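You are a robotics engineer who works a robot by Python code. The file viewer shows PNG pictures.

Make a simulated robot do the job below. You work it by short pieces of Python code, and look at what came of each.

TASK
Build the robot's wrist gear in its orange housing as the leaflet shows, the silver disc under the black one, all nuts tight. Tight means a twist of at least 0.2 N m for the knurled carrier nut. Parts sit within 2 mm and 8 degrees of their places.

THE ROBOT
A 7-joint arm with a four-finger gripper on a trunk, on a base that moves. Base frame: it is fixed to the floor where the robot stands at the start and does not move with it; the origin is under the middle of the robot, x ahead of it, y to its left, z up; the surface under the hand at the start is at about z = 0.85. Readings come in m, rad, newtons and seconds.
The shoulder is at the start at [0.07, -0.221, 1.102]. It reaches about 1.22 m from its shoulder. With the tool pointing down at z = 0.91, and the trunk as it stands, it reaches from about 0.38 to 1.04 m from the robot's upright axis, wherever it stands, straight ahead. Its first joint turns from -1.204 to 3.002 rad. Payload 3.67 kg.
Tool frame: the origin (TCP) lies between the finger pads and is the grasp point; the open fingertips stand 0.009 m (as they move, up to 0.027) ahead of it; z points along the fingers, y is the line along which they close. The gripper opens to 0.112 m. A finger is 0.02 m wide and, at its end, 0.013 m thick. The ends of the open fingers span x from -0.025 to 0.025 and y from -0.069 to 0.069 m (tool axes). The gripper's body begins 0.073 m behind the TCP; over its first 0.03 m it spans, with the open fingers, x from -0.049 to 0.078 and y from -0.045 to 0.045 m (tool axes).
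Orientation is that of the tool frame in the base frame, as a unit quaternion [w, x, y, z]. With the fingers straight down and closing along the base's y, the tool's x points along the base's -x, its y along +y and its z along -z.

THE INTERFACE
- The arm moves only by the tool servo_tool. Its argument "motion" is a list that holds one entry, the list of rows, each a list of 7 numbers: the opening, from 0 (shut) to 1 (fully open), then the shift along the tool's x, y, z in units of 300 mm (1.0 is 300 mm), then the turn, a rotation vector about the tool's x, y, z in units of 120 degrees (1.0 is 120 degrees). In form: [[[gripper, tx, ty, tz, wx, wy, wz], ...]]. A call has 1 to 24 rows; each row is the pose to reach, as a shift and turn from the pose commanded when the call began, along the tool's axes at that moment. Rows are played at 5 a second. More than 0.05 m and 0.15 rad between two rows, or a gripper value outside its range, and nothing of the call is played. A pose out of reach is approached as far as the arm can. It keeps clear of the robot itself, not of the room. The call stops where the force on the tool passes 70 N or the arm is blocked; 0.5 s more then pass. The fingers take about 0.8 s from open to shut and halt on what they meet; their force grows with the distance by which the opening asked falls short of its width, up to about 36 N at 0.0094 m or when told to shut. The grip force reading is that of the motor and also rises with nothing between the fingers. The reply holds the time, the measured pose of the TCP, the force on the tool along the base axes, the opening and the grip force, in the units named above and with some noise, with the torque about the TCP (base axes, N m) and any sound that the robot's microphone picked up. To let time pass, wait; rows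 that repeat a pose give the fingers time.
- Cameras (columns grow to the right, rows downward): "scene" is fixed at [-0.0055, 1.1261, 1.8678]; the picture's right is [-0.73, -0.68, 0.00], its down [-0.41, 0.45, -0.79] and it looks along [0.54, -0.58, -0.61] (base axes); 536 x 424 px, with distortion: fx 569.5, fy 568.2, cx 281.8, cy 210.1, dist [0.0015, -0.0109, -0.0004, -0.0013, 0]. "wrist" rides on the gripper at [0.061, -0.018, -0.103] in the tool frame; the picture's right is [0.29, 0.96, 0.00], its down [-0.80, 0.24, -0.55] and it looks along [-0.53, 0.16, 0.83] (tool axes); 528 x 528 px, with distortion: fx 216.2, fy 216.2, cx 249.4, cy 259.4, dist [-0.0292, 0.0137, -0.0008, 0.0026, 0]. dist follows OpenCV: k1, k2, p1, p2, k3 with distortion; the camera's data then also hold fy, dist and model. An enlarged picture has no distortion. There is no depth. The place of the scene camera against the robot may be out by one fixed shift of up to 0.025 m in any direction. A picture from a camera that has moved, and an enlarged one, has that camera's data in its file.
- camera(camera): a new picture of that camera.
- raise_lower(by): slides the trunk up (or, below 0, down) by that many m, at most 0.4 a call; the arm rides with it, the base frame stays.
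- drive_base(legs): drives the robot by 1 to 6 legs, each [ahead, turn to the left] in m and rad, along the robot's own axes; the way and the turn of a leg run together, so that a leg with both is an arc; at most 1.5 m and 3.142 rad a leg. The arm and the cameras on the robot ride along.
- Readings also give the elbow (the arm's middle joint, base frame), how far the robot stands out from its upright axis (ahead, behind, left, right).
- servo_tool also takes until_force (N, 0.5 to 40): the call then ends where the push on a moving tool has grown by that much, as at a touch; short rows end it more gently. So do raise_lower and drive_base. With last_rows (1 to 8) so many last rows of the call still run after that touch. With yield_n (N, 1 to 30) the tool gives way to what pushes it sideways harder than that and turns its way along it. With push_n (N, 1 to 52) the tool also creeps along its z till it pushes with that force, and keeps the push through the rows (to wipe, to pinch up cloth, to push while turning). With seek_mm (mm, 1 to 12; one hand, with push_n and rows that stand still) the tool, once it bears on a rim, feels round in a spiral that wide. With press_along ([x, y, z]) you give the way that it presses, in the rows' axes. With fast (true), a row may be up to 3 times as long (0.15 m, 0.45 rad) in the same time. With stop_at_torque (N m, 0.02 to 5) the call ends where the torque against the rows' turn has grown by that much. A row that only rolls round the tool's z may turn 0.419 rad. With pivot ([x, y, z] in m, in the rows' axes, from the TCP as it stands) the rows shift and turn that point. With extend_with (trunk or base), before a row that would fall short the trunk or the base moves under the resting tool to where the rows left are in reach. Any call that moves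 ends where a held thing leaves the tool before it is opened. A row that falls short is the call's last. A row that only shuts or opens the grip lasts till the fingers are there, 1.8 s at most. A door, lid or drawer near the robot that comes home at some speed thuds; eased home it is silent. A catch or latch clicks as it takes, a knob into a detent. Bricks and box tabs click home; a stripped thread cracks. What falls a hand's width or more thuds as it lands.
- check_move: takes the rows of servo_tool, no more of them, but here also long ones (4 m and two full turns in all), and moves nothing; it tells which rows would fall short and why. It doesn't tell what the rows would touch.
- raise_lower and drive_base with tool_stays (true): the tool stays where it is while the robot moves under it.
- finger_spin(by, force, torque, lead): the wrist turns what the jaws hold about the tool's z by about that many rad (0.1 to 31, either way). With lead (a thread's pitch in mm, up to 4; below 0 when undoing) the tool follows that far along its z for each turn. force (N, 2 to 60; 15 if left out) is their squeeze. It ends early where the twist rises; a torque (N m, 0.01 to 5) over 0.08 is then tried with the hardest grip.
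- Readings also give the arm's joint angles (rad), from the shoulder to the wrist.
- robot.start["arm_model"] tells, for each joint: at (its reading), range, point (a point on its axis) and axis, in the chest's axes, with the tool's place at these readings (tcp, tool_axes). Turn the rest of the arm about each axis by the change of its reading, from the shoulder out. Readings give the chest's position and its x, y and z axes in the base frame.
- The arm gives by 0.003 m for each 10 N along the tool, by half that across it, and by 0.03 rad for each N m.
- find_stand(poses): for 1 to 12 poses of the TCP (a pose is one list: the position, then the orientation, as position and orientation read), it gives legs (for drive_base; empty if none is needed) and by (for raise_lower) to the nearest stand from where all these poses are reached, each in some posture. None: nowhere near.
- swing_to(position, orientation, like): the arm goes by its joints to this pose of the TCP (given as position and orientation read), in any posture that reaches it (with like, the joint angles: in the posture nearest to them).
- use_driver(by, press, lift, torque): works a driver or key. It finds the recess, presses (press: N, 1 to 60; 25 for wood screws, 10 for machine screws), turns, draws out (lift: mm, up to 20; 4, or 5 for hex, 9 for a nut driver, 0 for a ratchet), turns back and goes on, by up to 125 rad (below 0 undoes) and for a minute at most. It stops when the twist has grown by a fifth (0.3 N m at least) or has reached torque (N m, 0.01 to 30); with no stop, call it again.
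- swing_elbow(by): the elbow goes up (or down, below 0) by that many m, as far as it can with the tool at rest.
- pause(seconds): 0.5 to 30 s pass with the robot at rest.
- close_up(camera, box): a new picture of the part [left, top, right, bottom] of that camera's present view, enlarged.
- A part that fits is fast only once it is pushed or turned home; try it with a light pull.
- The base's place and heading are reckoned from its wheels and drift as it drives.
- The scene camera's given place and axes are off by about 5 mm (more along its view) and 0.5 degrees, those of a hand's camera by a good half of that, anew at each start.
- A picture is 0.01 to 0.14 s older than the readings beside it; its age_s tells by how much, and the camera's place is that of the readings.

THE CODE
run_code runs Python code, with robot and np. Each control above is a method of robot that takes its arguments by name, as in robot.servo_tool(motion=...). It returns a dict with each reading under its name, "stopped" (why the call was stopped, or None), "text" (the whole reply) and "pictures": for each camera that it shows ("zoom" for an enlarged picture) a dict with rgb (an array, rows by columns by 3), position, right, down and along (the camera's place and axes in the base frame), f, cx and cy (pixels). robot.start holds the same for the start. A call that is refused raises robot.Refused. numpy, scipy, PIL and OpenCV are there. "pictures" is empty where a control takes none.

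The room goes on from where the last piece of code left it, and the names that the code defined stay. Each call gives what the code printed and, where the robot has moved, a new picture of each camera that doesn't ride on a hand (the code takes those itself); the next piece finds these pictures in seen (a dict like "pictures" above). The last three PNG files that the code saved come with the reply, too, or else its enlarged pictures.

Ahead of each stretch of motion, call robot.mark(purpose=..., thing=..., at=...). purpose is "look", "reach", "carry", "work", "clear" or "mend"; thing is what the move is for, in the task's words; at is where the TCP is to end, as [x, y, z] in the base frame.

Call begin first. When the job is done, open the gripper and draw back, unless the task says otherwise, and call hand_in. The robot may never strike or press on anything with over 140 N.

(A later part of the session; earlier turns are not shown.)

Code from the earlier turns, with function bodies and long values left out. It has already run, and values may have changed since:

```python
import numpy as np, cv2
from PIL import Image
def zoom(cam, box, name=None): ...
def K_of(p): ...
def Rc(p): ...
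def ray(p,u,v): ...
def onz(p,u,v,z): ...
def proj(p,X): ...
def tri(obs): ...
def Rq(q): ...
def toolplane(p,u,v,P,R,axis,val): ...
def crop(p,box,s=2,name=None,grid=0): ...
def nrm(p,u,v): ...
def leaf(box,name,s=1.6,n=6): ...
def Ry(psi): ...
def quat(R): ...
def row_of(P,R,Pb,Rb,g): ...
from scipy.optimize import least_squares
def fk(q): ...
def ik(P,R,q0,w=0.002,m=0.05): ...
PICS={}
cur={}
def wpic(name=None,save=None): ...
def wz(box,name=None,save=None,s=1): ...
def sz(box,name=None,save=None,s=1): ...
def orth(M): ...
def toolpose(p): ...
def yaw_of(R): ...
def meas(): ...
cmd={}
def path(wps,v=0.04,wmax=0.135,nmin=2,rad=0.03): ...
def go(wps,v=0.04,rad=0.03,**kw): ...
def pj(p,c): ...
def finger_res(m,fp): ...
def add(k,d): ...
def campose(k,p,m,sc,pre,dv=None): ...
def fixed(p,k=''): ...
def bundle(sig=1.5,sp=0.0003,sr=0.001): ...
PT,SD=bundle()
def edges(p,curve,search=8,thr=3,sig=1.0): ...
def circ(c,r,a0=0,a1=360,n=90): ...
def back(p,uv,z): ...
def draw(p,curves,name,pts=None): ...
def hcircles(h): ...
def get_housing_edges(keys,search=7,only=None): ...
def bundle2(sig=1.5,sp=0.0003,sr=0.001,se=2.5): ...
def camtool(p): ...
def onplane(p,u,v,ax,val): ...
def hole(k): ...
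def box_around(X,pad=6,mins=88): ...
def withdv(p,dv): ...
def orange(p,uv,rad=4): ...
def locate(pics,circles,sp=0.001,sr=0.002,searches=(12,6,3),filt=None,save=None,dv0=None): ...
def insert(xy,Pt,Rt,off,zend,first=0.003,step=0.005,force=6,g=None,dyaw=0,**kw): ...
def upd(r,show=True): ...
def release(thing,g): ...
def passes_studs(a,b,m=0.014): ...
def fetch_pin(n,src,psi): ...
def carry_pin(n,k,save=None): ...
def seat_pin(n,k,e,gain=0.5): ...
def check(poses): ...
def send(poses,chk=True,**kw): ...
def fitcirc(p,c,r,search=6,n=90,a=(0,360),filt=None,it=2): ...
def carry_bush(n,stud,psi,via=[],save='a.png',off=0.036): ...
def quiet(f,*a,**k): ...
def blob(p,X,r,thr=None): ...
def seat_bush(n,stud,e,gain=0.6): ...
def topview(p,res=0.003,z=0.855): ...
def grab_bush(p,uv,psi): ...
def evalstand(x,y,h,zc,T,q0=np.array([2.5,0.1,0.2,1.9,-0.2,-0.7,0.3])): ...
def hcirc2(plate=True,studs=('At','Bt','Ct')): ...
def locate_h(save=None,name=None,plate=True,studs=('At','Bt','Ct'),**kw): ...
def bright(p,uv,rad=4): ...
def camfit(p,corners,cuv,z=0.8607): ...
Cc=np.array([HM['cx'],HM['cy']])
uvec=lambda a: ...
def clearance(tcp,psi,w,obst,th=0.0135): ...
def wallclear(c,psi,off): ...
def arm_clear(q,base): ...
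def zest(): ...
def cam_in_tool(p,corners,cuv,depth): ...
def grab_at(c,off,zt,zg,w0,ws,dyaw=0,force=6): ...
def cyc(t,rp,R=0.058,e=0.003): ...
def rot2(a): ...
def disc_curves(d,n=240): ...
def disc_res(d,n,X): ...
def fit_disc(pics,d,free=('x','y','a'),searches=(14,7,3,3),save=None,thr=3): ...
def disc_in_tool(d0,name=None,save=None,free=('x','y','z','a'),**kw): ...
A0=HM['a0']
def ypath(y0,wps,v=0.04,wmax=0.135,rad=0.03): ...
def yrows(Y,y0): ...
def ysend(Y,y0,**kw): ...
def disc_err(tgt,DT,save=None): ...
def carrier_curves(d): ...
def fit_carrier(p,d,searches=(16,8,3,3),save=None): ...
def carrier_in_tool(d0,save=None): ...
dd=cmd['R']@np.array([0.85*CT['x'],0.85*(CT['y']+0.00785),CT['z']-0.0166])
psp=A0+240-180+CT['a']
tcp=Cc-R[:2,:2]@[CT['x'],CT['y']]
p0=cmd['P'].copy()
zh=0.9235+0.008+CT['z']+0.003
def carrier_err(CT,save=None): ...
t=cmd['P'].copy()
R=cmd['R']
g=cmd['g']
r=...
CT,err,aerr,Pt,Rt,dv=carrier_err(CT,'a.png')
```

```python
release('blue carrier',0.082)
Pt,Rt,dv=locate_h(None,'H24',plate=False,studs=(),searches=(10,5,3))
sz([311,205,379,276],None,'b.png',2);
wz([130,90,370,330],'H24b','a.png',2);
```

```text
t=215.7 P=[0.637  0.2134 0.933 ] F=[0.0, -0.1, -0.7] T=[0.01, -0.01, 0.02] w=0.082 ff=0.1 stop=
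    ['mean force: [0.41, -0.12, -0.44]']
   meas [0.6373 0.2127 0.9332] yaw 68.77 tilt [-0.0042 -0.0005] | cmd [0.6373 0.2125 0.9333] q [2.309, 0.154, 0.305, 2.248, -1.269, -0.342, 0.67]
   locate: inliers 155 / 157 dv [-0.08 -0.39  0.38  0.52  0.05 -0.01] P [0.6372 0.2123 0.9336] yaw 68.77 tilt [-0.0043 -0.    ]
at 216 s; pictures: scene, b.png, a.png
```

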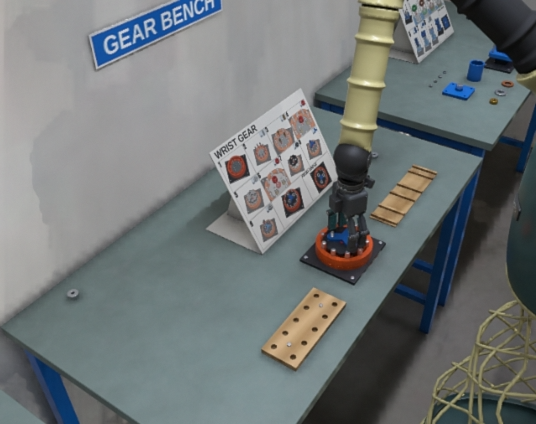

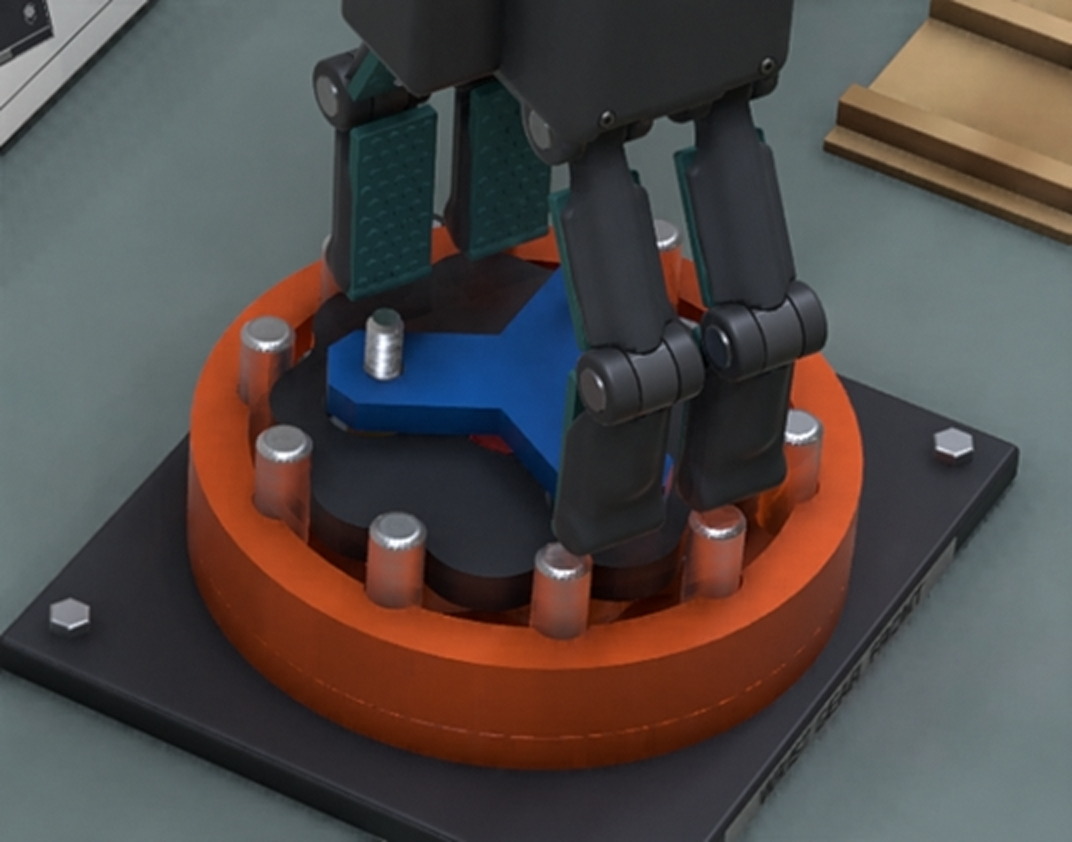

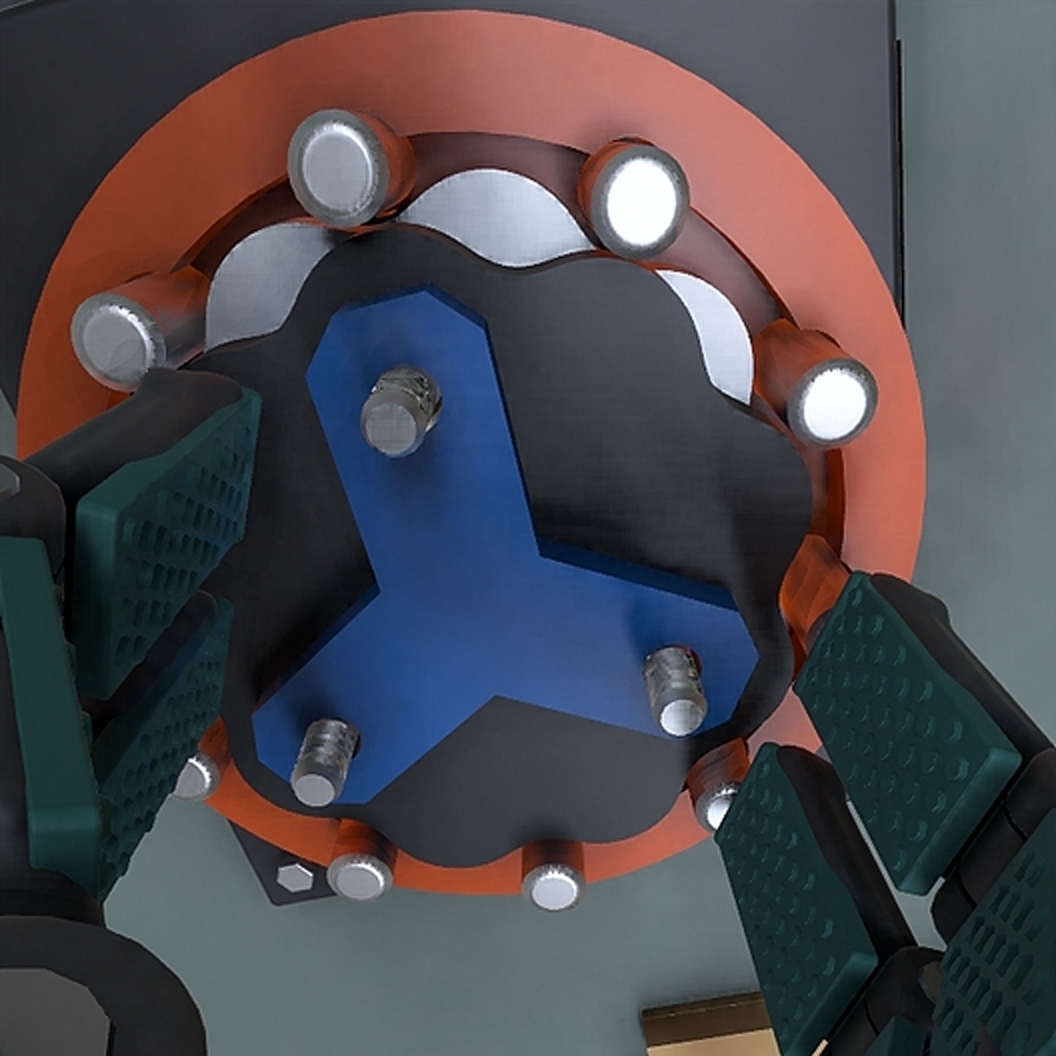

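```python
p=withdv(PICS['H24b'],dv)
# crotch corners of the top face and tip corners
for zz in (0.907,0.9084,0.910,0.911):
    X=back(p,np.array([[541,556],[380,595],[497,696]],float),zz)
    print(zz,np.round((X[:,:2]-Cc)*1e3,2).tolist(),np.round(np.linalg.norm(X[:,:2]-Cc,axis=1)*1e3,2),'mean',np.round((X[:,:2].mean(0)-Cc)*1e3,2))
print(12/np.sin(np.radians(60)))
Image.fromarray(PICS['NA1']['rgb']).save('a.png');Image.fromarray(PICS['NB1']['rgb']).save('b.png')
print([k for k in PICS])
```

```text
0.907 [[-11.42, -7.58], [13.18, -3.43], [-2.56, 15.54]] [13.71 13.62 15.75] mean [-0.27  1.51]
0.9084 [[-11.44, -8.15], [12.89, -4.04], [-2.68, 14.73]] [14.05 13.5  14.97] mean [-0.41  0.85]
0.91 [[-11.47, -8.8], [12.55, -4.73], [-2.82, 13.8]] [14.46 13.42 14.08] mean [-0.58  0.09]
0.911 [[-11.49, -9.2], [12.35, -5.17], [-2.91, 13.22]] [14.72 13.38 13.53] mean [-0.69 -0.38]
13.85640646055102
['W1', 'H1', 'K1', 'D1', 'D1b', 'G1', 'W2', 'H2', 'K2', 'D2', 'B2', 'FL', 'FR', 'z4', 'z5', 'z6', 'h1b', 'p1b', 'h2b', 'w1', 'w2', 'W3', 'K3', 'K3b', 'H3', 'G3', 'K4', 'G4', 'H5', 'G5', 'G6', 'Hh0', 'Hh6', 'Hh1', 'Hh7', 'Hh2', 'Hh8', 'Hh3', 'Hh9', 'W10', 'Hh4', 'W11', 'B3', 'SB', 'G7', 'W12', 'G9', 'B4', 'B5', 'Hb1', 'G8', 'BB', 'W13', 'B6', 'NA1', 'Hb2', 'zl', 'w3', 'W14', 'B7', 'C2', 'W15', 'C3', 'NB1', 'Hb3', 'camz', 'W16', 'H16', 'W17', 'CB1', 'CA1', 'G10', 'CA2', 'CA3', 'CA4', 'H17', 'CA5', 'H18', 'CA6', 'SD', 'SK', 'DS1', 'H19', 'H20', 'CB2', 'CB3', 'CB4', 'H21', 'CB5', 'G11', 'H22', 'CB6', 'Y1', 'G12', 'SY', 'H23', 'H24', 'H24b']
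at 216 s; pictures: a.png, b.png
```

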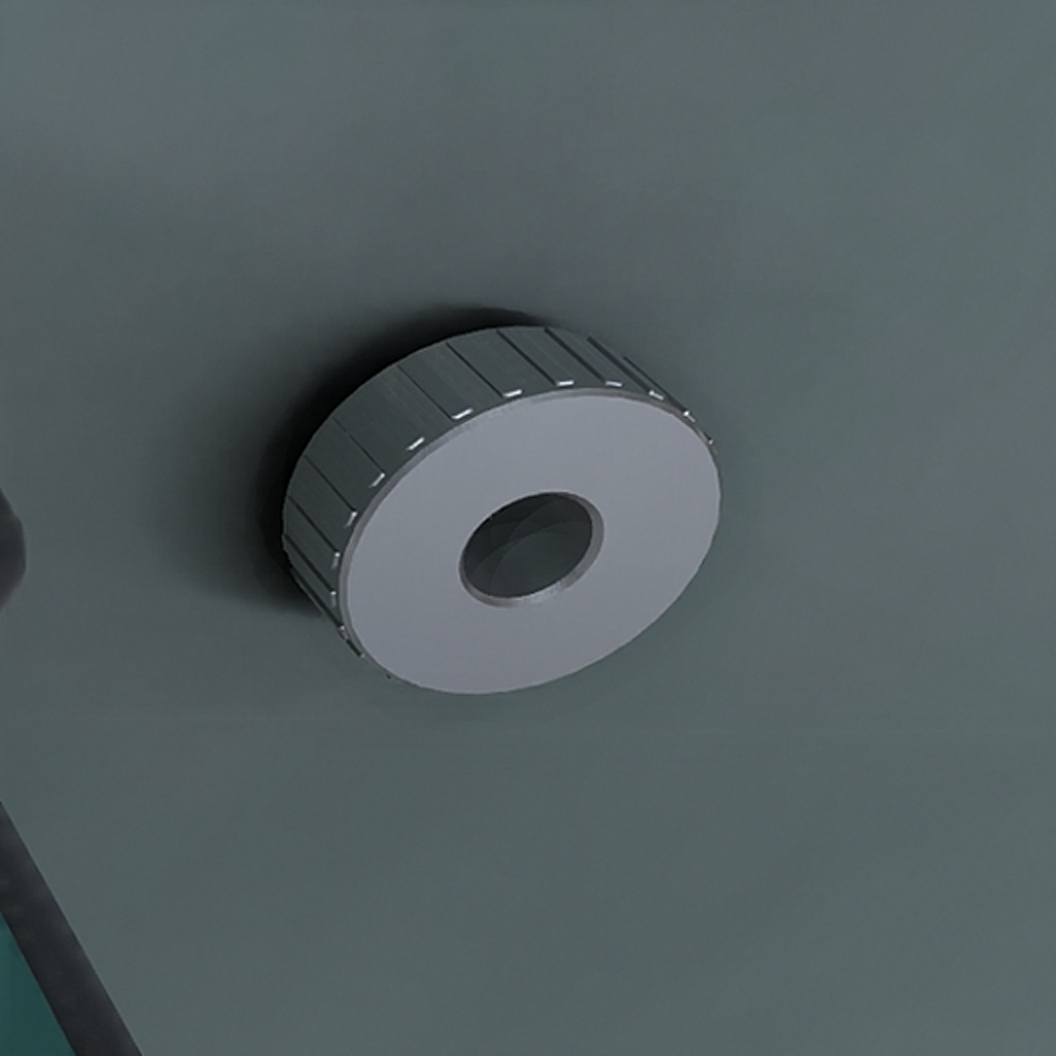

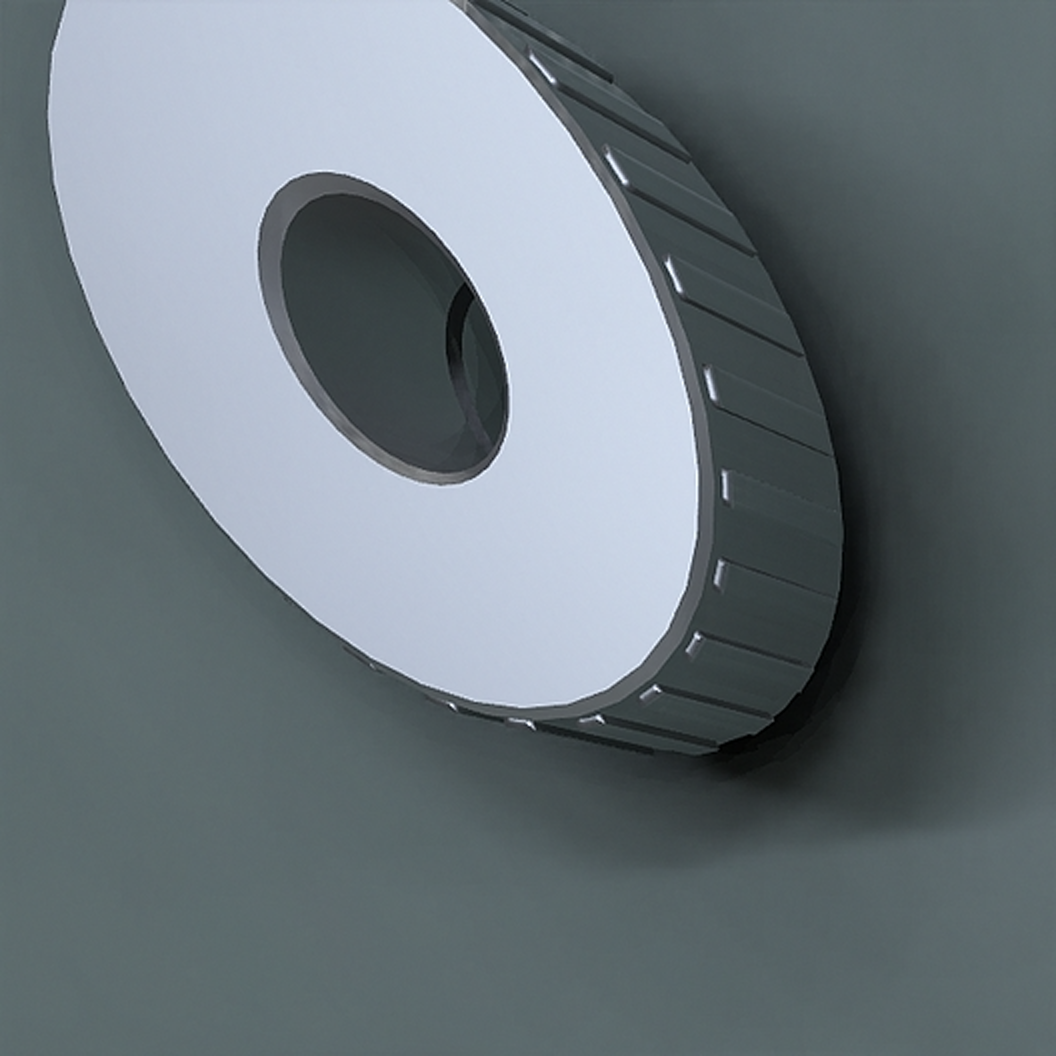

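```python
def fit_carrier_sides(ps,d,searches=(16,8,3,3),save=None,prior=None):
    d=dict(d)
    for s_ in searches:
        E=[(p,n,edges(p,cv_,s_,thr=3)[0]) for p in ps for n,cv_ in carrier_curves(d).items() if n[0]=='s'];E=[e for e in E if len(e[2])]
        def f(x):
            out=[]
            for p,n,uv in E:
                X=back(p,uv,d['z']+x[2]*1e-3);Y=(X[:,:2]-[d['x']+x[0]*1e-3,d['y']+x[1]*1e-3])@rot2(d['a']+x[3]*0.1+120*int(n[1]))
                e=abs(Y[:,1])-0.012
                out.append(e*p['f']/((X-p['position'])@p['along']))
            return np.concatenate(out)
        s=least_squares(f,np.zeros(4),loss='cauchy',f_scale=max(0.7,s_/4),jac='3-point')
        for k,v in zip('xyza',s.x*[1e-3,1e-3,1e-3,0.1]):d[k]=float(d[k]+v)
    print('   carrier',{k:round(v,5) for k,v in d.items()},'inl',int((abs(s.fun)<1).sum()),'/',len(s.fun))
    if save:
        for p,sv in zip(ps,save):draw(p,[c[:,0] for n,c in carrier_curves(d).items()],sv)
    return d
p=withdv(PICS['H24b'],dv);s=fixed(sz([311,205,379,276],'SY2',None,2))
print({k:PT[k] for k in PT})
d=fit_carrier_sides([p],dict(x=Cc[0],y=Cc[1],z=0.9105,a=A0),searches=(8,4,3))
d=fit_carrier_sides([p,s],dict(x=Cc[0],y=Cc[1],z=0.9105,a=A0),searches=(6,4,3),save=['a.png','b.png'])
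Image.fromarray(PICS['CB6']['rgb']).save('c.png')
```

```text
{'At': array([0.6696, 0.2294, 0.9235]), 'Bt': array([0.6494, 0.1778, 0.9235]), 'Ct': array([0.6148, 0.2211, 0.9236]), 'b1': array([0.589 , 0.122 , 0.8641]), 'bR': array([ 0.8614, -0.3407,  0.8709]), 'f1': array([0.543 , 0.3759, 0.8917]), 'f2': array([0.5362, 0.4205, 0.8917]), 'f3': array([0.5294, 0.4648, 0.8917]), 'f4': array([0.5226, 0.5094, 0.8917]), 'f5': array([0.5159, 0.5539, 0.8917]), 'k1': array([0.5925, 0.3835, 0.8917]), 'k2': array([0.5857, 0.4279, 0.8917]), 'k3': array([0.5788, 0.4723, 0.8917]), 'k4': array([0.572 , 0.5169, 0.8917]), 'k5': array([0.5653, 0.5614, 0.8917]), 'nA': array([ 0.8508, -0.2207,  0.8643]), 'nB': array([ 0.9512, -0.25  ,  0.864 ]), 'rb1': array([0.5644, 0.4015, 0.8675]), 'rb2': array([0.5439, 0.5359, 0.8676]), 'sh': array([0.6441, 0.2095, 0.8999])}
   carrier {'x': 0.64415, 'y': 0.20936, 'z': 0.90976, 'a': -81.31211} inl 84 / 84
   carrier {'x': 0.64419, 'y': 0.2095, 'z': 0.90947, 'a': -81.28437} inl 131 / 140
at 216 s; pictures: a.png, b.png, c.png
```

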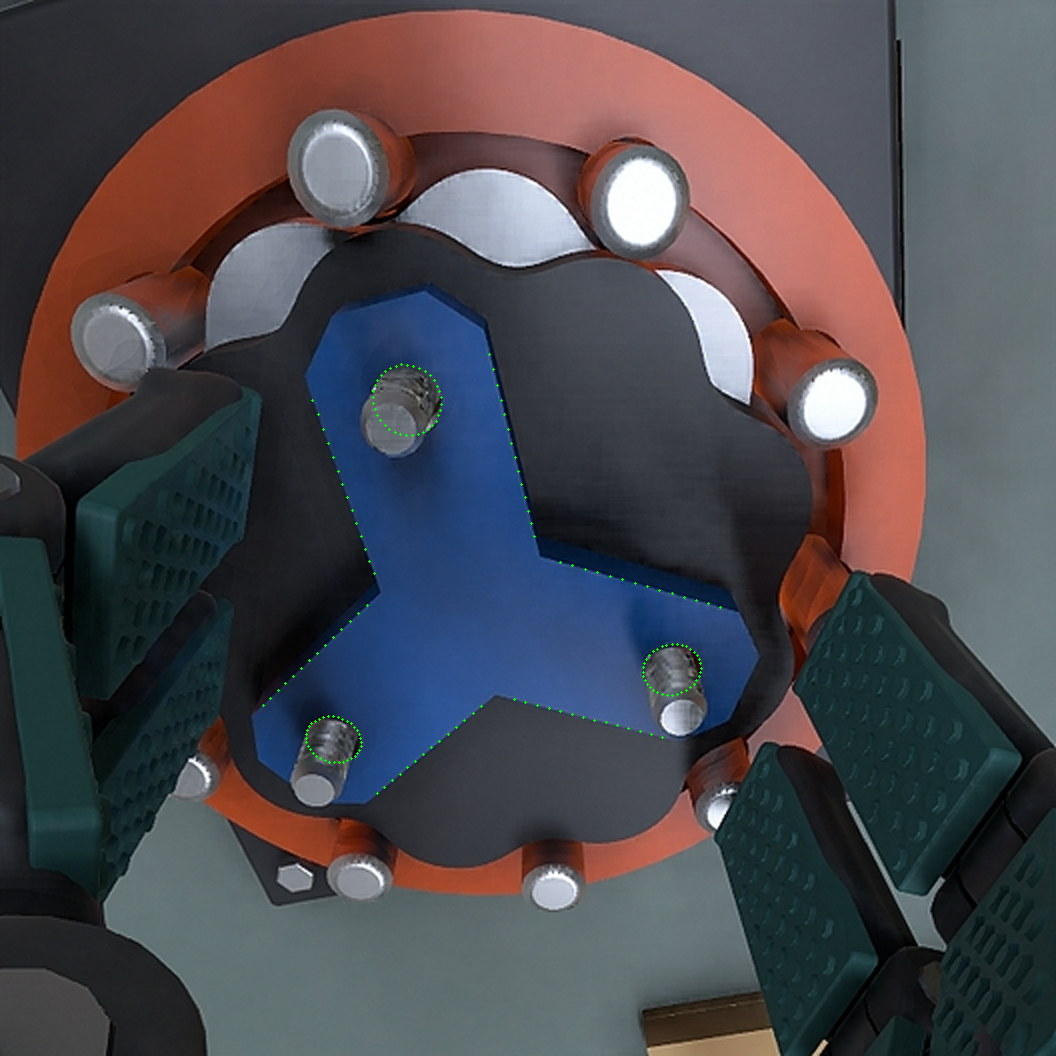

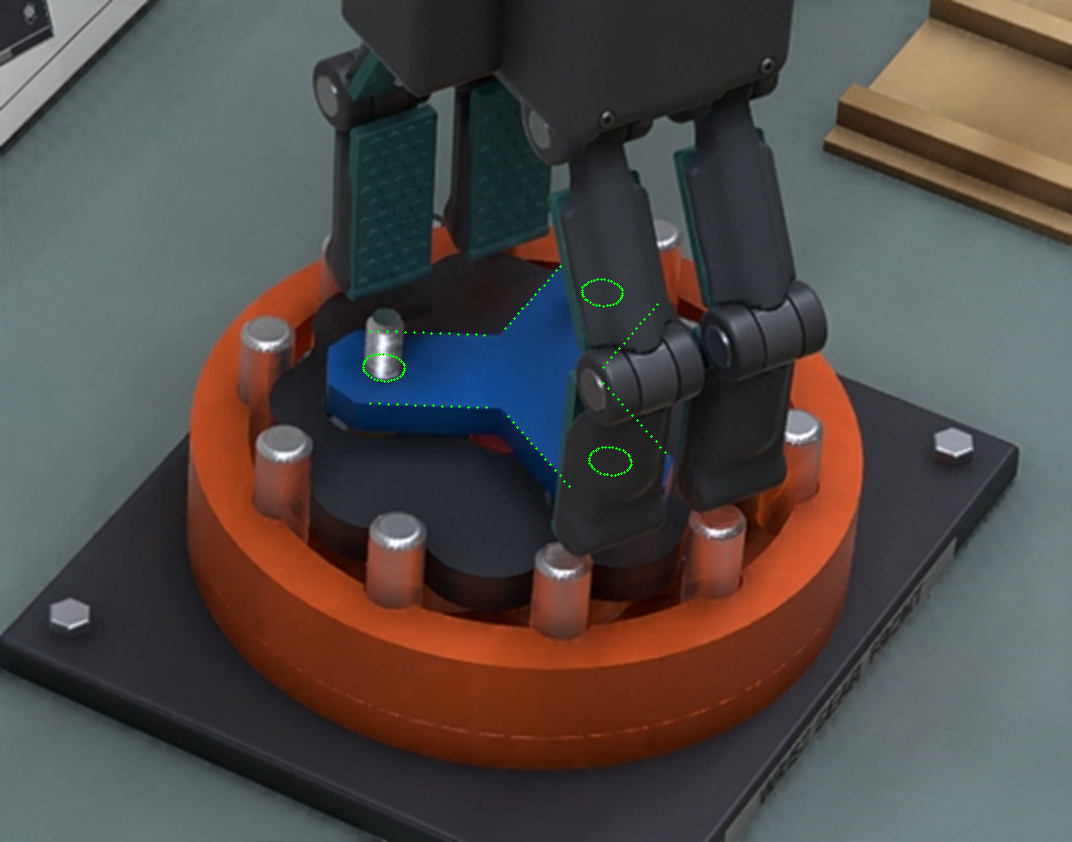

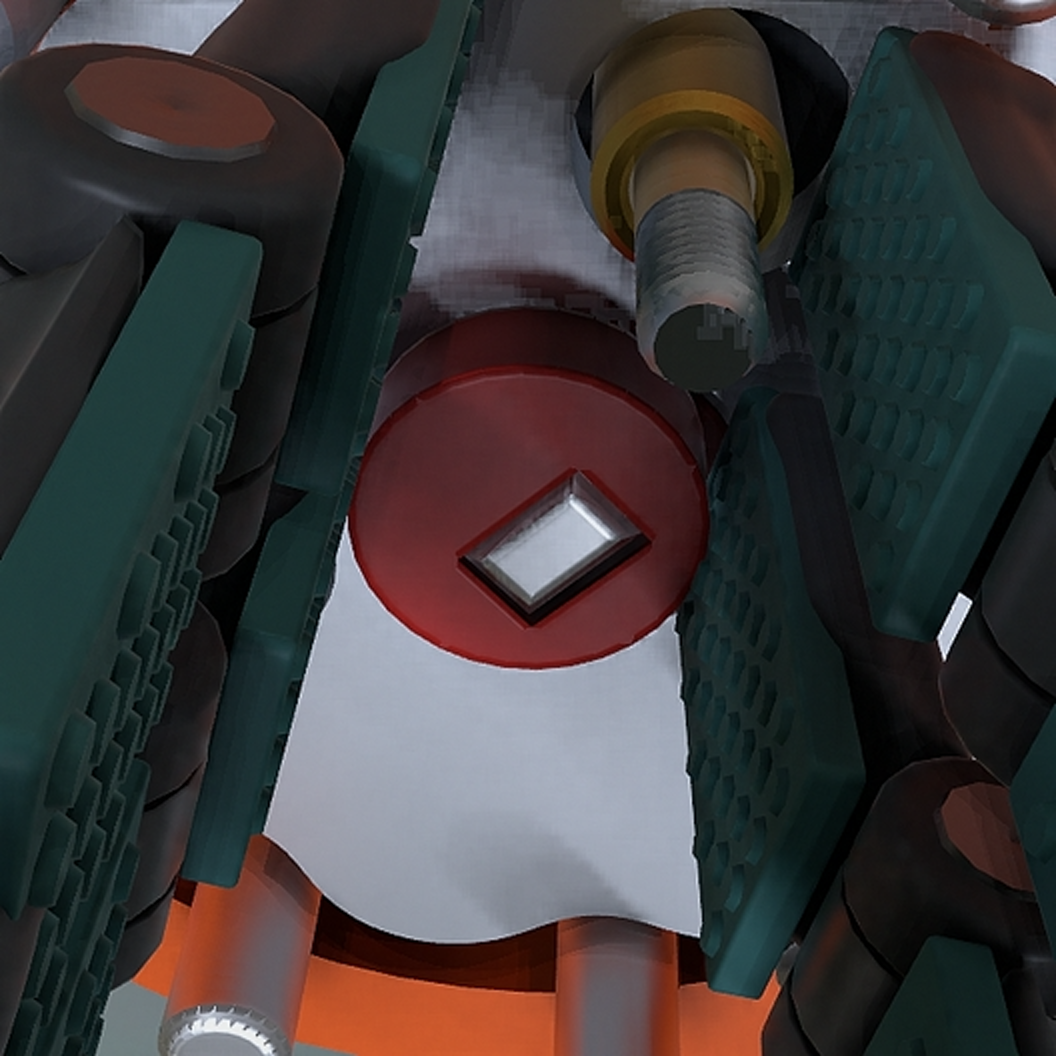

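```python
for nm,key in (('NA1','nA'),('NB1','nB')):
    p=fixed(PICS[nm]);print(nm,p['position'])
    for z in (0.8615,0.8635):
        c,r,e,n=fitcirc(p,[*PT[key][:2],z],0.0117,search=60);c2,r2,e2,n2=fitcirc(p,c,0.0044,search=20)
        print(z,c,r,e,n,'| hole',c2,r2,e2,n2)
    draw(p,[circ(c,r)[:,0],circ(c2,r2)[:,0],circ([*c[:2],0.8515],r+0.0004)[:,0]],'a.png' if nm=='NA1' else 'b.png')
```

```text
NA1 [ 0.8019 -0.3612  1.0178]
0.8615 [ 0.8513 -0.2183  0.8615] 0.01305009647493775 0.025937929039498292 75 | hole [ 0.8513 -0.2184  0.8615] 0.004417676440824659 0.021043636705191278 81
0.8635 [ 0.8507 -0.2201  0.8635] 0.012882926596816936 0.021304577755511603 75 | hole [ 0.8507 -0.2202  0.8635] 0.004359673281495571 0.014912562858940617 81
NB1 [ 0.9781 -0.1598  0.9917]
0.8615 [ 0.9514 -0.2517  0.8615] 0.012888977011291053 0.012861186987649618 70 | hole [ 0.9514 -0.2517  0.8615] 0.005006706443184621 0.008553546209237248 90
0.8635 [ 0.9518 -0.2503  0.8635] 0.012690950790516476 0.012911684752870724 70 | hole [ 0.9518 -0.2503  0.8635] 0.0049293218226516295 0.008523197093400926 90
at 216 s; pictures: a.png, b.png
```

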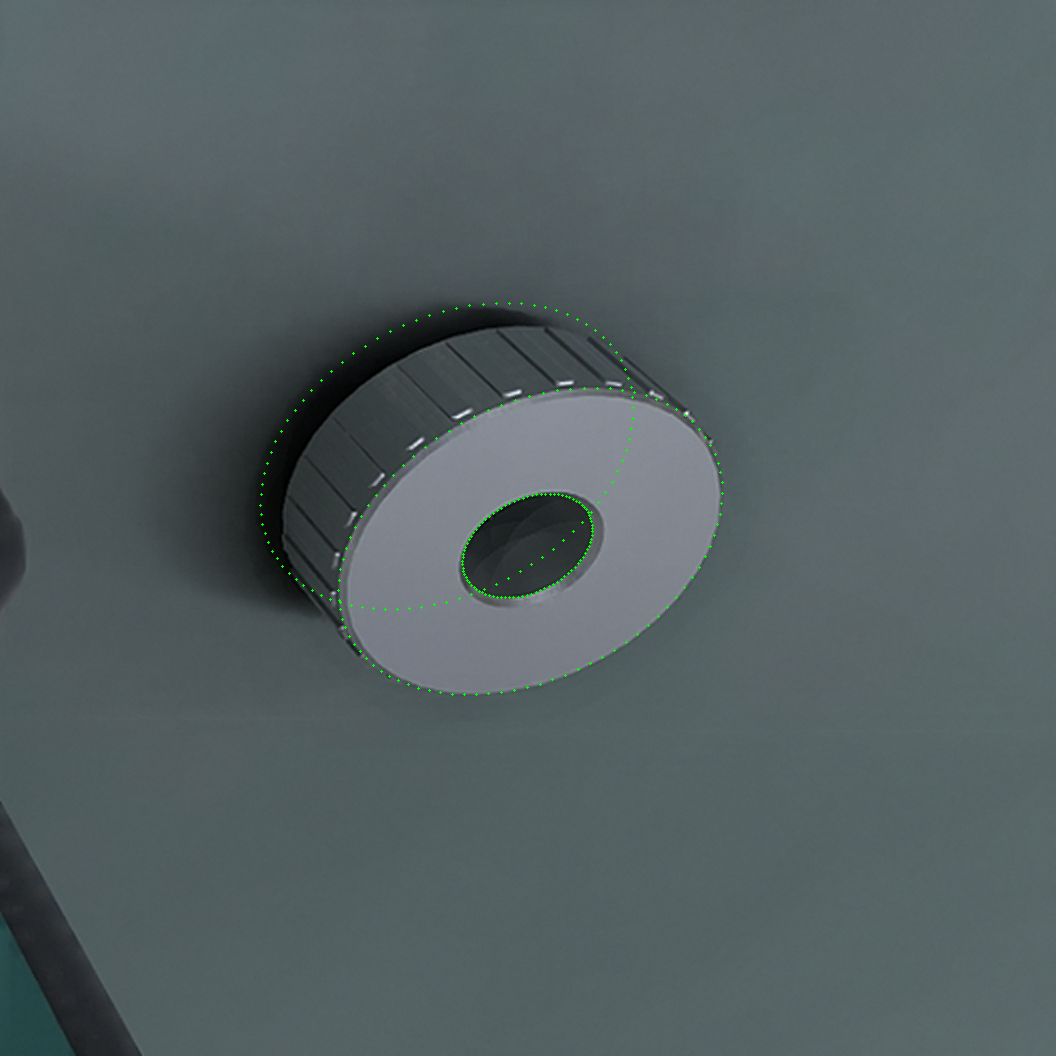

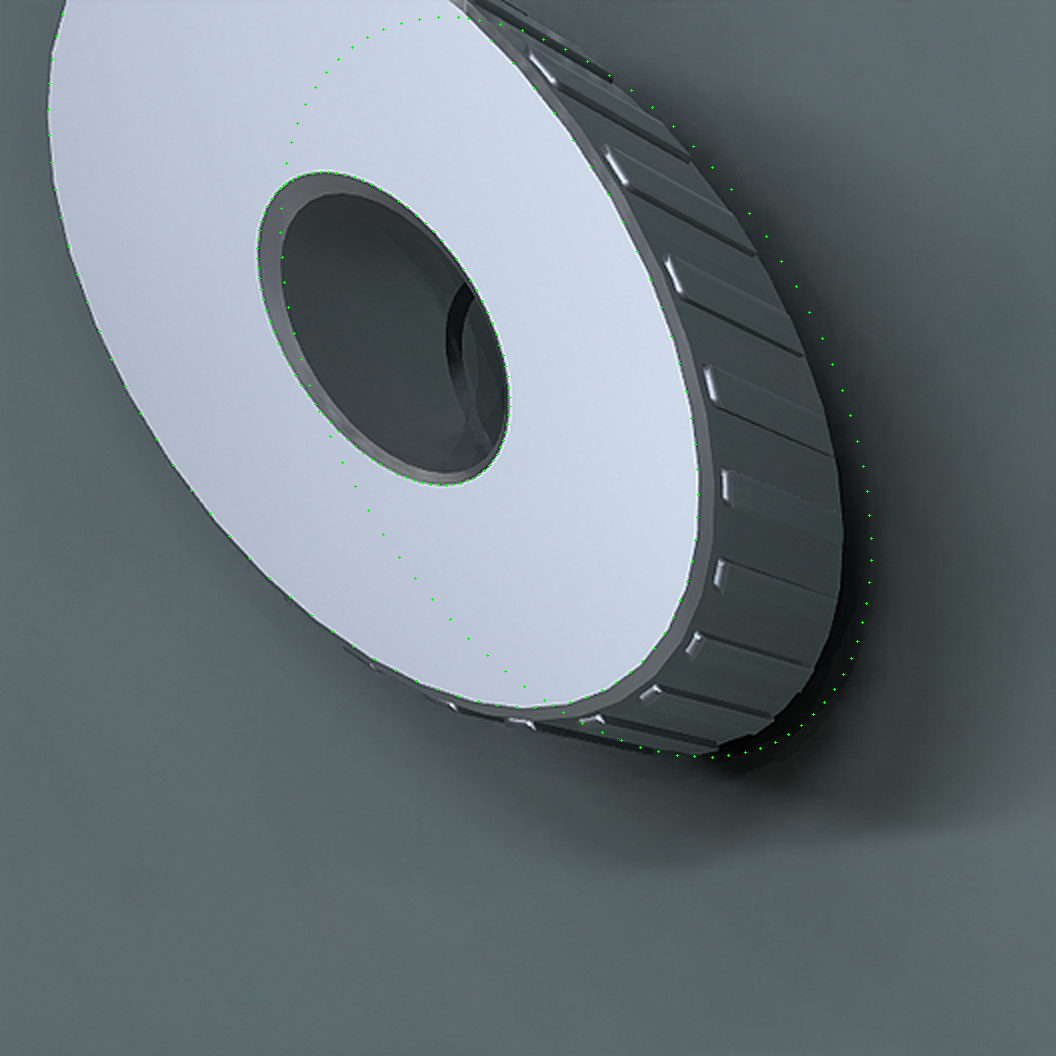

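```python
s=sz([58,282,88,306],'FN','a.png',2)
print([ (k,PICS[k]['rgb'].shape) for k in ('z4','z5','z6','zl','w1','w2','w3')])
Image.fromarray(PICS['z6']['rgb']).save('b.png')
Image.fromarray(PICS['zl']['rgb']).save('c.png')
```

```text
[('z4', (421, 536, 3)), ('z5', (421, 536, 3)), ('z6', (421, 536, 3)), ('zl', (421, 536, 3)), ('w1', (528, 528, 3)), ('w2', (528, 528, 3)), ('w3', (528, 528, 3))]
at 216 s; pictures: a.png, b.png, c.png
```

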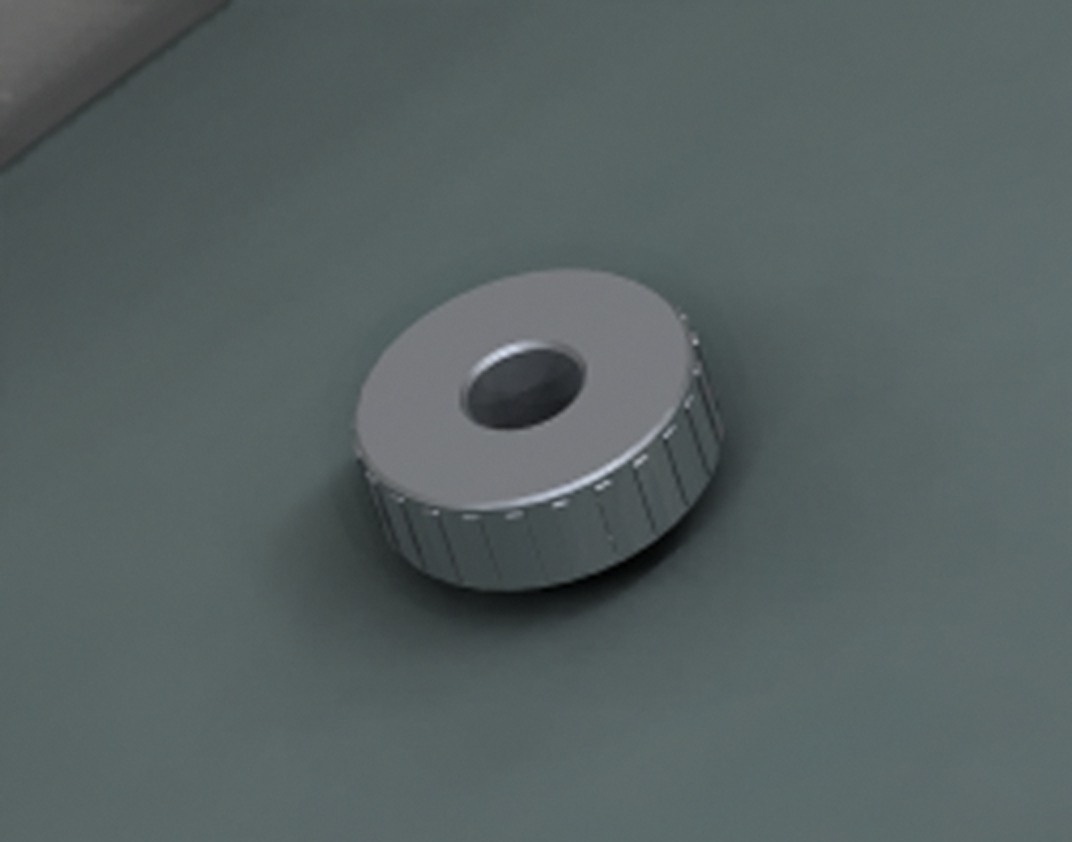

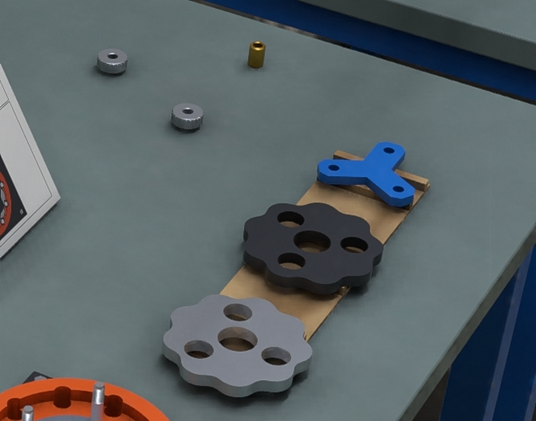

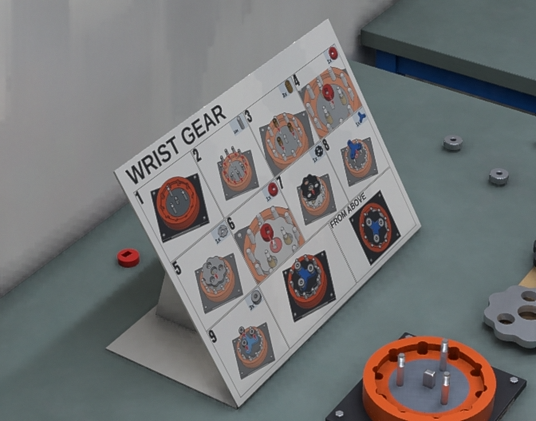

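```python
am=robot.start['arm_model']
print([j['range'] for j in am['joints']] if 'joints' in am else am)
for nm,key in (('NA1','nA'),('NB1','nB')):
    p=fixed(PICS[nm]);c,r,e,n=fitcirc(p,[*PT[key][:2],0.864],0.0127,search=20)
    s=fixed(PICS['z6']);c2,r2,e2,n2=fitcirc(s,[*PT[key][:2],0.864],0.0127,search=3)
    print(nm,c,r,'scene',c2,r2,e2,n2)
# pitch
p=fixed(PICS['CB6']);from scipy.ndimage import map_coordinates
k=min(('At','Bt','Ct'),key=lambda k:np.linalg.norm(np.ravel(proj(p,PT[k][None]))[:2]-[700,345]));print(k,proj(p,PT[k][None]))
u=p['position'][:2]-PT[k][:2];u/=np.linalg.norm(u)
off=np.array([703,346])-np.ravel(proj(p,PT[k][None]))[:2]
zs=np.arange(0.903,0.924,0.00005);im=p['rgb'].astype(float).mean(2);pr=0
for a in np.radians(np.linspace(-12,12,7)):
    v=rot2(np.degrees(a))@u*0.004
    uv=proj(p,np.c_[np.tile(PT[k][:2]+v,(len(zs),1)),zs])[:,:2]+off;pr=pr+map_coordinates(im,[uv[:,1],uv[:,0]],order=1)/7
from scipy.ndimage import gaussian_filter1d as gf
h=gf(pr,2)-gf(pr,14);from scipy.signal import find_peaks
pk=find_peaks(-h,prominence=0.8)[0];print(np.round(zs[pk]*1e3,2),np.round(np.diff(zs[pk])*1e3,2))
T={f'{k}{ps}':([*PT[k][:2],0.882],ps) for k in ('nA','nB') for ps in (0,30,68)}
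T.update({f'{k}{ps}':([*PT[k][:2],0.95],ps) for k in ('Bt',) for ps in (-60,0,30,68,120)})
evalstand(0.1006,0.0576,np.degrees(0.52),1.282,T,q0=np.array(cur['r']['joint angles']))
print(cur['r']['text'])
```

```text
{'at': [2.90754, 0.02793, -0.06388, 1.73835, -0.01361, -1.1678, -0.06318], 'range': [[-1.15192, 2.96706], [-0.40143, 2.56563], [-2.56563, 2.56563], [0.03491, 2.51327], [-2.86234, 2.86234], [-2.00713, 2.00713], [-3.00197, 3.00197]], 'point': [[0.0698, -0.1358, 0.0001], [0.0698, -0.2211, 0.0002], [0.106, -0.2255, 0.1519], [0.2258, -0.2379, 0.4973], [0.3811, -0.2482, 0.4707], [0.6808, -0.2673, 0.3427], [0.6808, -0.2673, 0.2877]], 'axis': [[0.0, -1.0, 0.0003], [0.9727, -0.0001, -0.2319], [0.2318, -0.0277, 0.9724], [0.0685, 0.9976, 0.012], [0.9181, -0.0584, -0.392], [-0.0632, -0.998, 0.0005], [0.0002, -0.0006, -1.0]], 'slides': [False, False, False, False, False, False, False], 'tcp': [0.6809, -0.2674, 0.1212], 'tool_axes': [[-1.0, 0.0001, -0.0002], [0.0001, 1.0, -0.0006], [0.0002, -0.0006, -1.0]]}
NA1 [ 0.8505 -0.2206  0.864 ] 0.012838468219569918 scene [ 0.8505 -0.2209  0.864 ] 0.013203853916080364 0.40616969762260424 88
NB1 [ 0.9519 -0.2499  0.864 ] 0.01264107751123335 scene [ 0.9518 -0.2502  0.864 ] 0.012995753774129128 0.3941436157981516 85
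At [[687.0417 341.7421]]
[907.2  908.2  910.2  911.55 912.85 914.   915.35 916.55 917.85 919.05 920.35 921.6 ] [1.   2.   1.35 1.3  1.15 1.35 1.2  1.3  1.2  1.3  1.25]
  nA0      e=0.0000 q=[ 2.5   0.82 -0.37  1.96 -1.01 -0.41  0.66] elbow=[ 0.67 -0.32  1.54] incl=64
  nA30     e=0.0000 q=[ 2.53  0.88 -0.34  1.96 -1.12 -0.47  0.21] elbow=[ 0.66 -0.35  1.53] incl=61
  nA68     e=0.0001 q=[ 2.57  0.94 -0.32  1.96 -1.21 -0.53 -0.4 ] elbow=[ 0.65 -0.38  1.51] incl=58
  nB0      e=0.0000 q=[ 2.43  0.96 -0.2   1.69 -0.95 -0.63  0.49] elbow=[ 0.67 -0.37  1.48] incl=51
  nB30     e=0.0000 q=[ 2.45  1.02 -0.16  1.69 -1.05 -0.68  0.03] elbow=[ 0.66 -0.39  1.47] incl=49
  nB68     e=0.0000 q=[ 2.47  1.08 -0.12  1.69 -1.14 -0.74 -0.59] elbow=[ 0.66 -0.41  1.45] incl=46
  Bt-60    e=0.0000 q=[ 2.41 -0.06  0.09  2.29 -0.17 -0.12  1.85] elbow=[0.58 0.11 1.64] incl=79
  Bt0      e=0.0000 q=[ 2.4   0.02  0.14  2.29 -0.72 -0.16  1.32] elbow=[0.6  0.08 1.64] incl=77
  Bt30     e=0.0000 q=[ 2.39  0.09  0.17  2.29 -1.01 -0.21  1.06] elbow=[0.62 0.06 1.64] incl=75
  Bt68     e=0.0000 q=[ 2.36  0.22  0.26  2.29 -1.28 -0.35  0.62] elbow=[ 0.66 -0.    1.62] incl=68
  Bt120    e=0.0000 q=[ 2.33  0.33  0.32  2.29 -1.38 -0.47 -0.21] elbow=[ 0.68 -0.04  1.6 ] incl=62
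time_s: 215.7
position: [0.637, 0.2134, 0.933]
orientation: [-0.003, -0.565, 0.825, 0.0]
wrist_force: [0.0, -0.1, -0.7]
mean force: [0.41, -0.12, -0.44]
wrist_torque: [0.01, -0.01, 0.02]
gripper_width: 0.082
finger_force: 0.1
joint angles: [2.309, 0.154, 0.305, 2.248, -1.269, -0.342, 0.67]
elbow: [0.6555, 0.0383, 1.6036]
joints allow a turn about the tool's z of: [4.363, -3.665]
trunk travel left (down, up): [-0.731, 0.109]
robot x, y, heading: [0.1004, 0.0575, 0.52]
stands out: [0.6, 0.28, 0.3, 0.366]
chest position: [0.0998, 0.0564, 1.2836]
chest axes: [[0.8688, 0.4952, -0.0002], [-0.4952, 0.8688, 0.0002], [0.0003, -0.0001, 1.0]]
at 216 s; pictures: none, as the robot has not moved
```

```python
NA=np.array([0.8505,-0.2207,0.8642]);NB=np.array([0.9518,-0.2500,0.8642])
R=cmd['R']
robot.mark(purpose='reach',thing='knurled carrier nut',at=[0.8505,-0.2207,0.881])
r=go([(np.r_[cmd['P'][:2],0.98],R,0.082),(np.r_[NA[:2],0.965],R,0.042),(np.r_[NA[:2],0.905],R,0.042)],v=0.042,rad=0.035)
p=wz(box_around(circ(NA,0.02)[:,0]),'NA2','a.png',2)
wpic(None,'b.png');
```

```text
t=219.8 P=[ 0.8493 -0.2217  0.9058] F=[-0.2, 0.2, -0.5] T=[0.0, 0.01, -0.01] w=0.0418 ff=0.1 stop=
   meas [ 0.8504 -0.2216  0.9055] yaw 68.57 tilt [-0.002  -0.0067] | cmd [ 0.8505 -0.2207  0.905 ] q [2.663, 0.988, -0.326, 1.979, -1.262, -0.63, -0.38]
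at 220 s; pictures: scene, a.png, b.png
```

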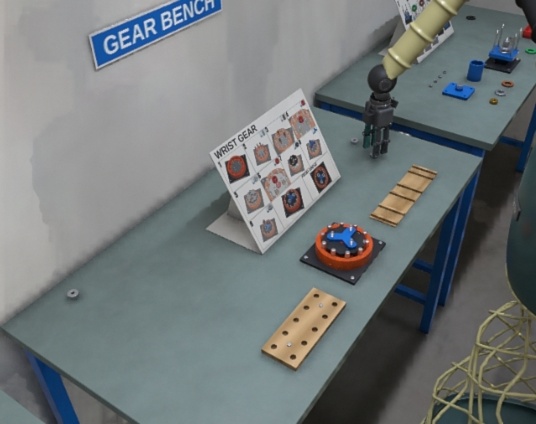

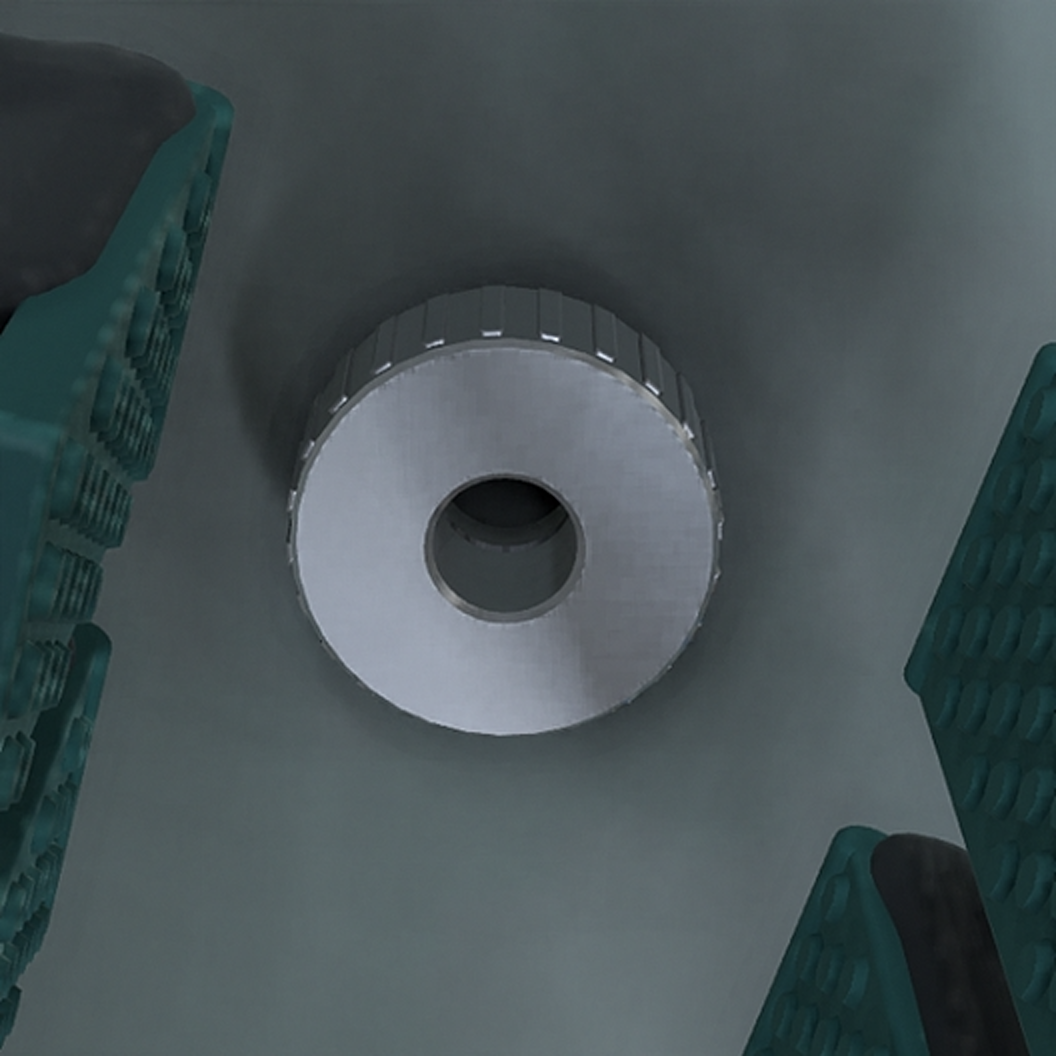

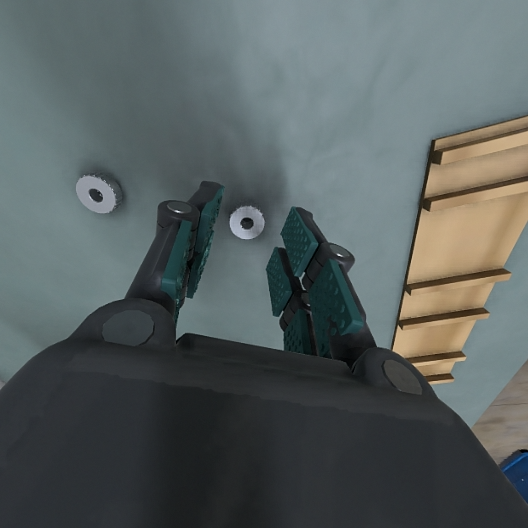

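```python
def nutfit(p,c,search=14,save=None,ro=0.0126,ri=0.0049,free=True):
    """centre of the nut's flat top (outer edge ro, inner edge ri); bright-to-dark edges only"""
    c=np.array(c,float);im=gf(p['rgb'].astype(float).mean(2),1.0)
    for s_ in (search,6,4):
        E=[]
        for r_,sg in ((ro,-1),(ri,1)):
            a=np.linspace(0,2*np.pi,90,endpoint=False);u=np.c_[np.cos(a),np.sin(a),0*a]
            A=proj(p,c+u*r_)[:,:2];B=proj(p,c+u*(r_+0.0005))[:,:2];n=(B-A)/np.linalg.norm(B-A,axis=1)[:,None]
            t=np.arange(-s_,s_+0.01,0.25);G=A[:,None]+t[None,:,None]*n[:,None]
            v=map_coordinates(im,[G[...,1],G[...,0]],order=1,mode='nearest');d=np.gradient(v,axis=1)*sg*4
            k=d.argmax(1);ok=(d.max(1)>2.5)&(k>0)&(k<len(t)-1);E.append((G[np.arange(90),k][ok],r_))
        def f(x):
            return np.concatenate([(np.linalg.norm(back(p,uv,c[2]+x[2]*1e-3*free)[:,:2]-c[:2]-x[:2]*1e-3,axis=1)-r_)*1e3 for uv,r_ in E]+[[x[2]*1e-3]])
        s=least_squares(f,np.zeros(3),loss='cauchy',f_scale=0.3 if s_>6 else 0.06,jac='3-point');c+=s.x*[1e-3,1e-3,1e-3*free]
    n0=len(E[0][0]);print('   nut',np.round(c,5),'inl',int((abs(s.fun)<0.1).sum()),'/',len(s.fun),'res out/in',np.round(np.median(s.fun[:n0]),3),np.round(np.median(s.fun[n0:]),3))
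    if save:draw(p,[circ(c,ro)[:,0],circ(c,ri)[:,0]],save)
    return c
p=PICS['NA2'];q=camtool(p)
zt=zest()-NA[2];print('zt',zt)
c0=back(q,np.array([[505.,547.]]),zt)[0]
c1=nutfit(q,c0,free=False);c2=nutfit(q,c0,save='a.png')
c3=nutfit(fixed(PICS['NB1']),NB,search=30)
c3=nutfit(fixed(PICS['NA1']),NA,search=30)
c3=nutfit(fixed(p),NA,search=30)
```

```text
zt 0.0420319029754459
   nut [-0.0018 -0.      0.042 ] inl 135 / 167 res out/in 0.077 0.014
   nut [-0.0014 -0.0001  0.0411] inl 164 / 170 res out/in 0.003 -0.004
   nut [ 0.952  -0.2496  0.8644] inl 162 / 162 res out/in -0.001 -0.007
   nut [ 0.8511 -0.2189  0.8626] inl 165 / 170 res out/in 0.001 -0.016
   nut [ 0.8509 -0.2205  0.8641] inl 170 / 175 res out/in 0.002 -0.003
at 220 s; pictures: a.png
```

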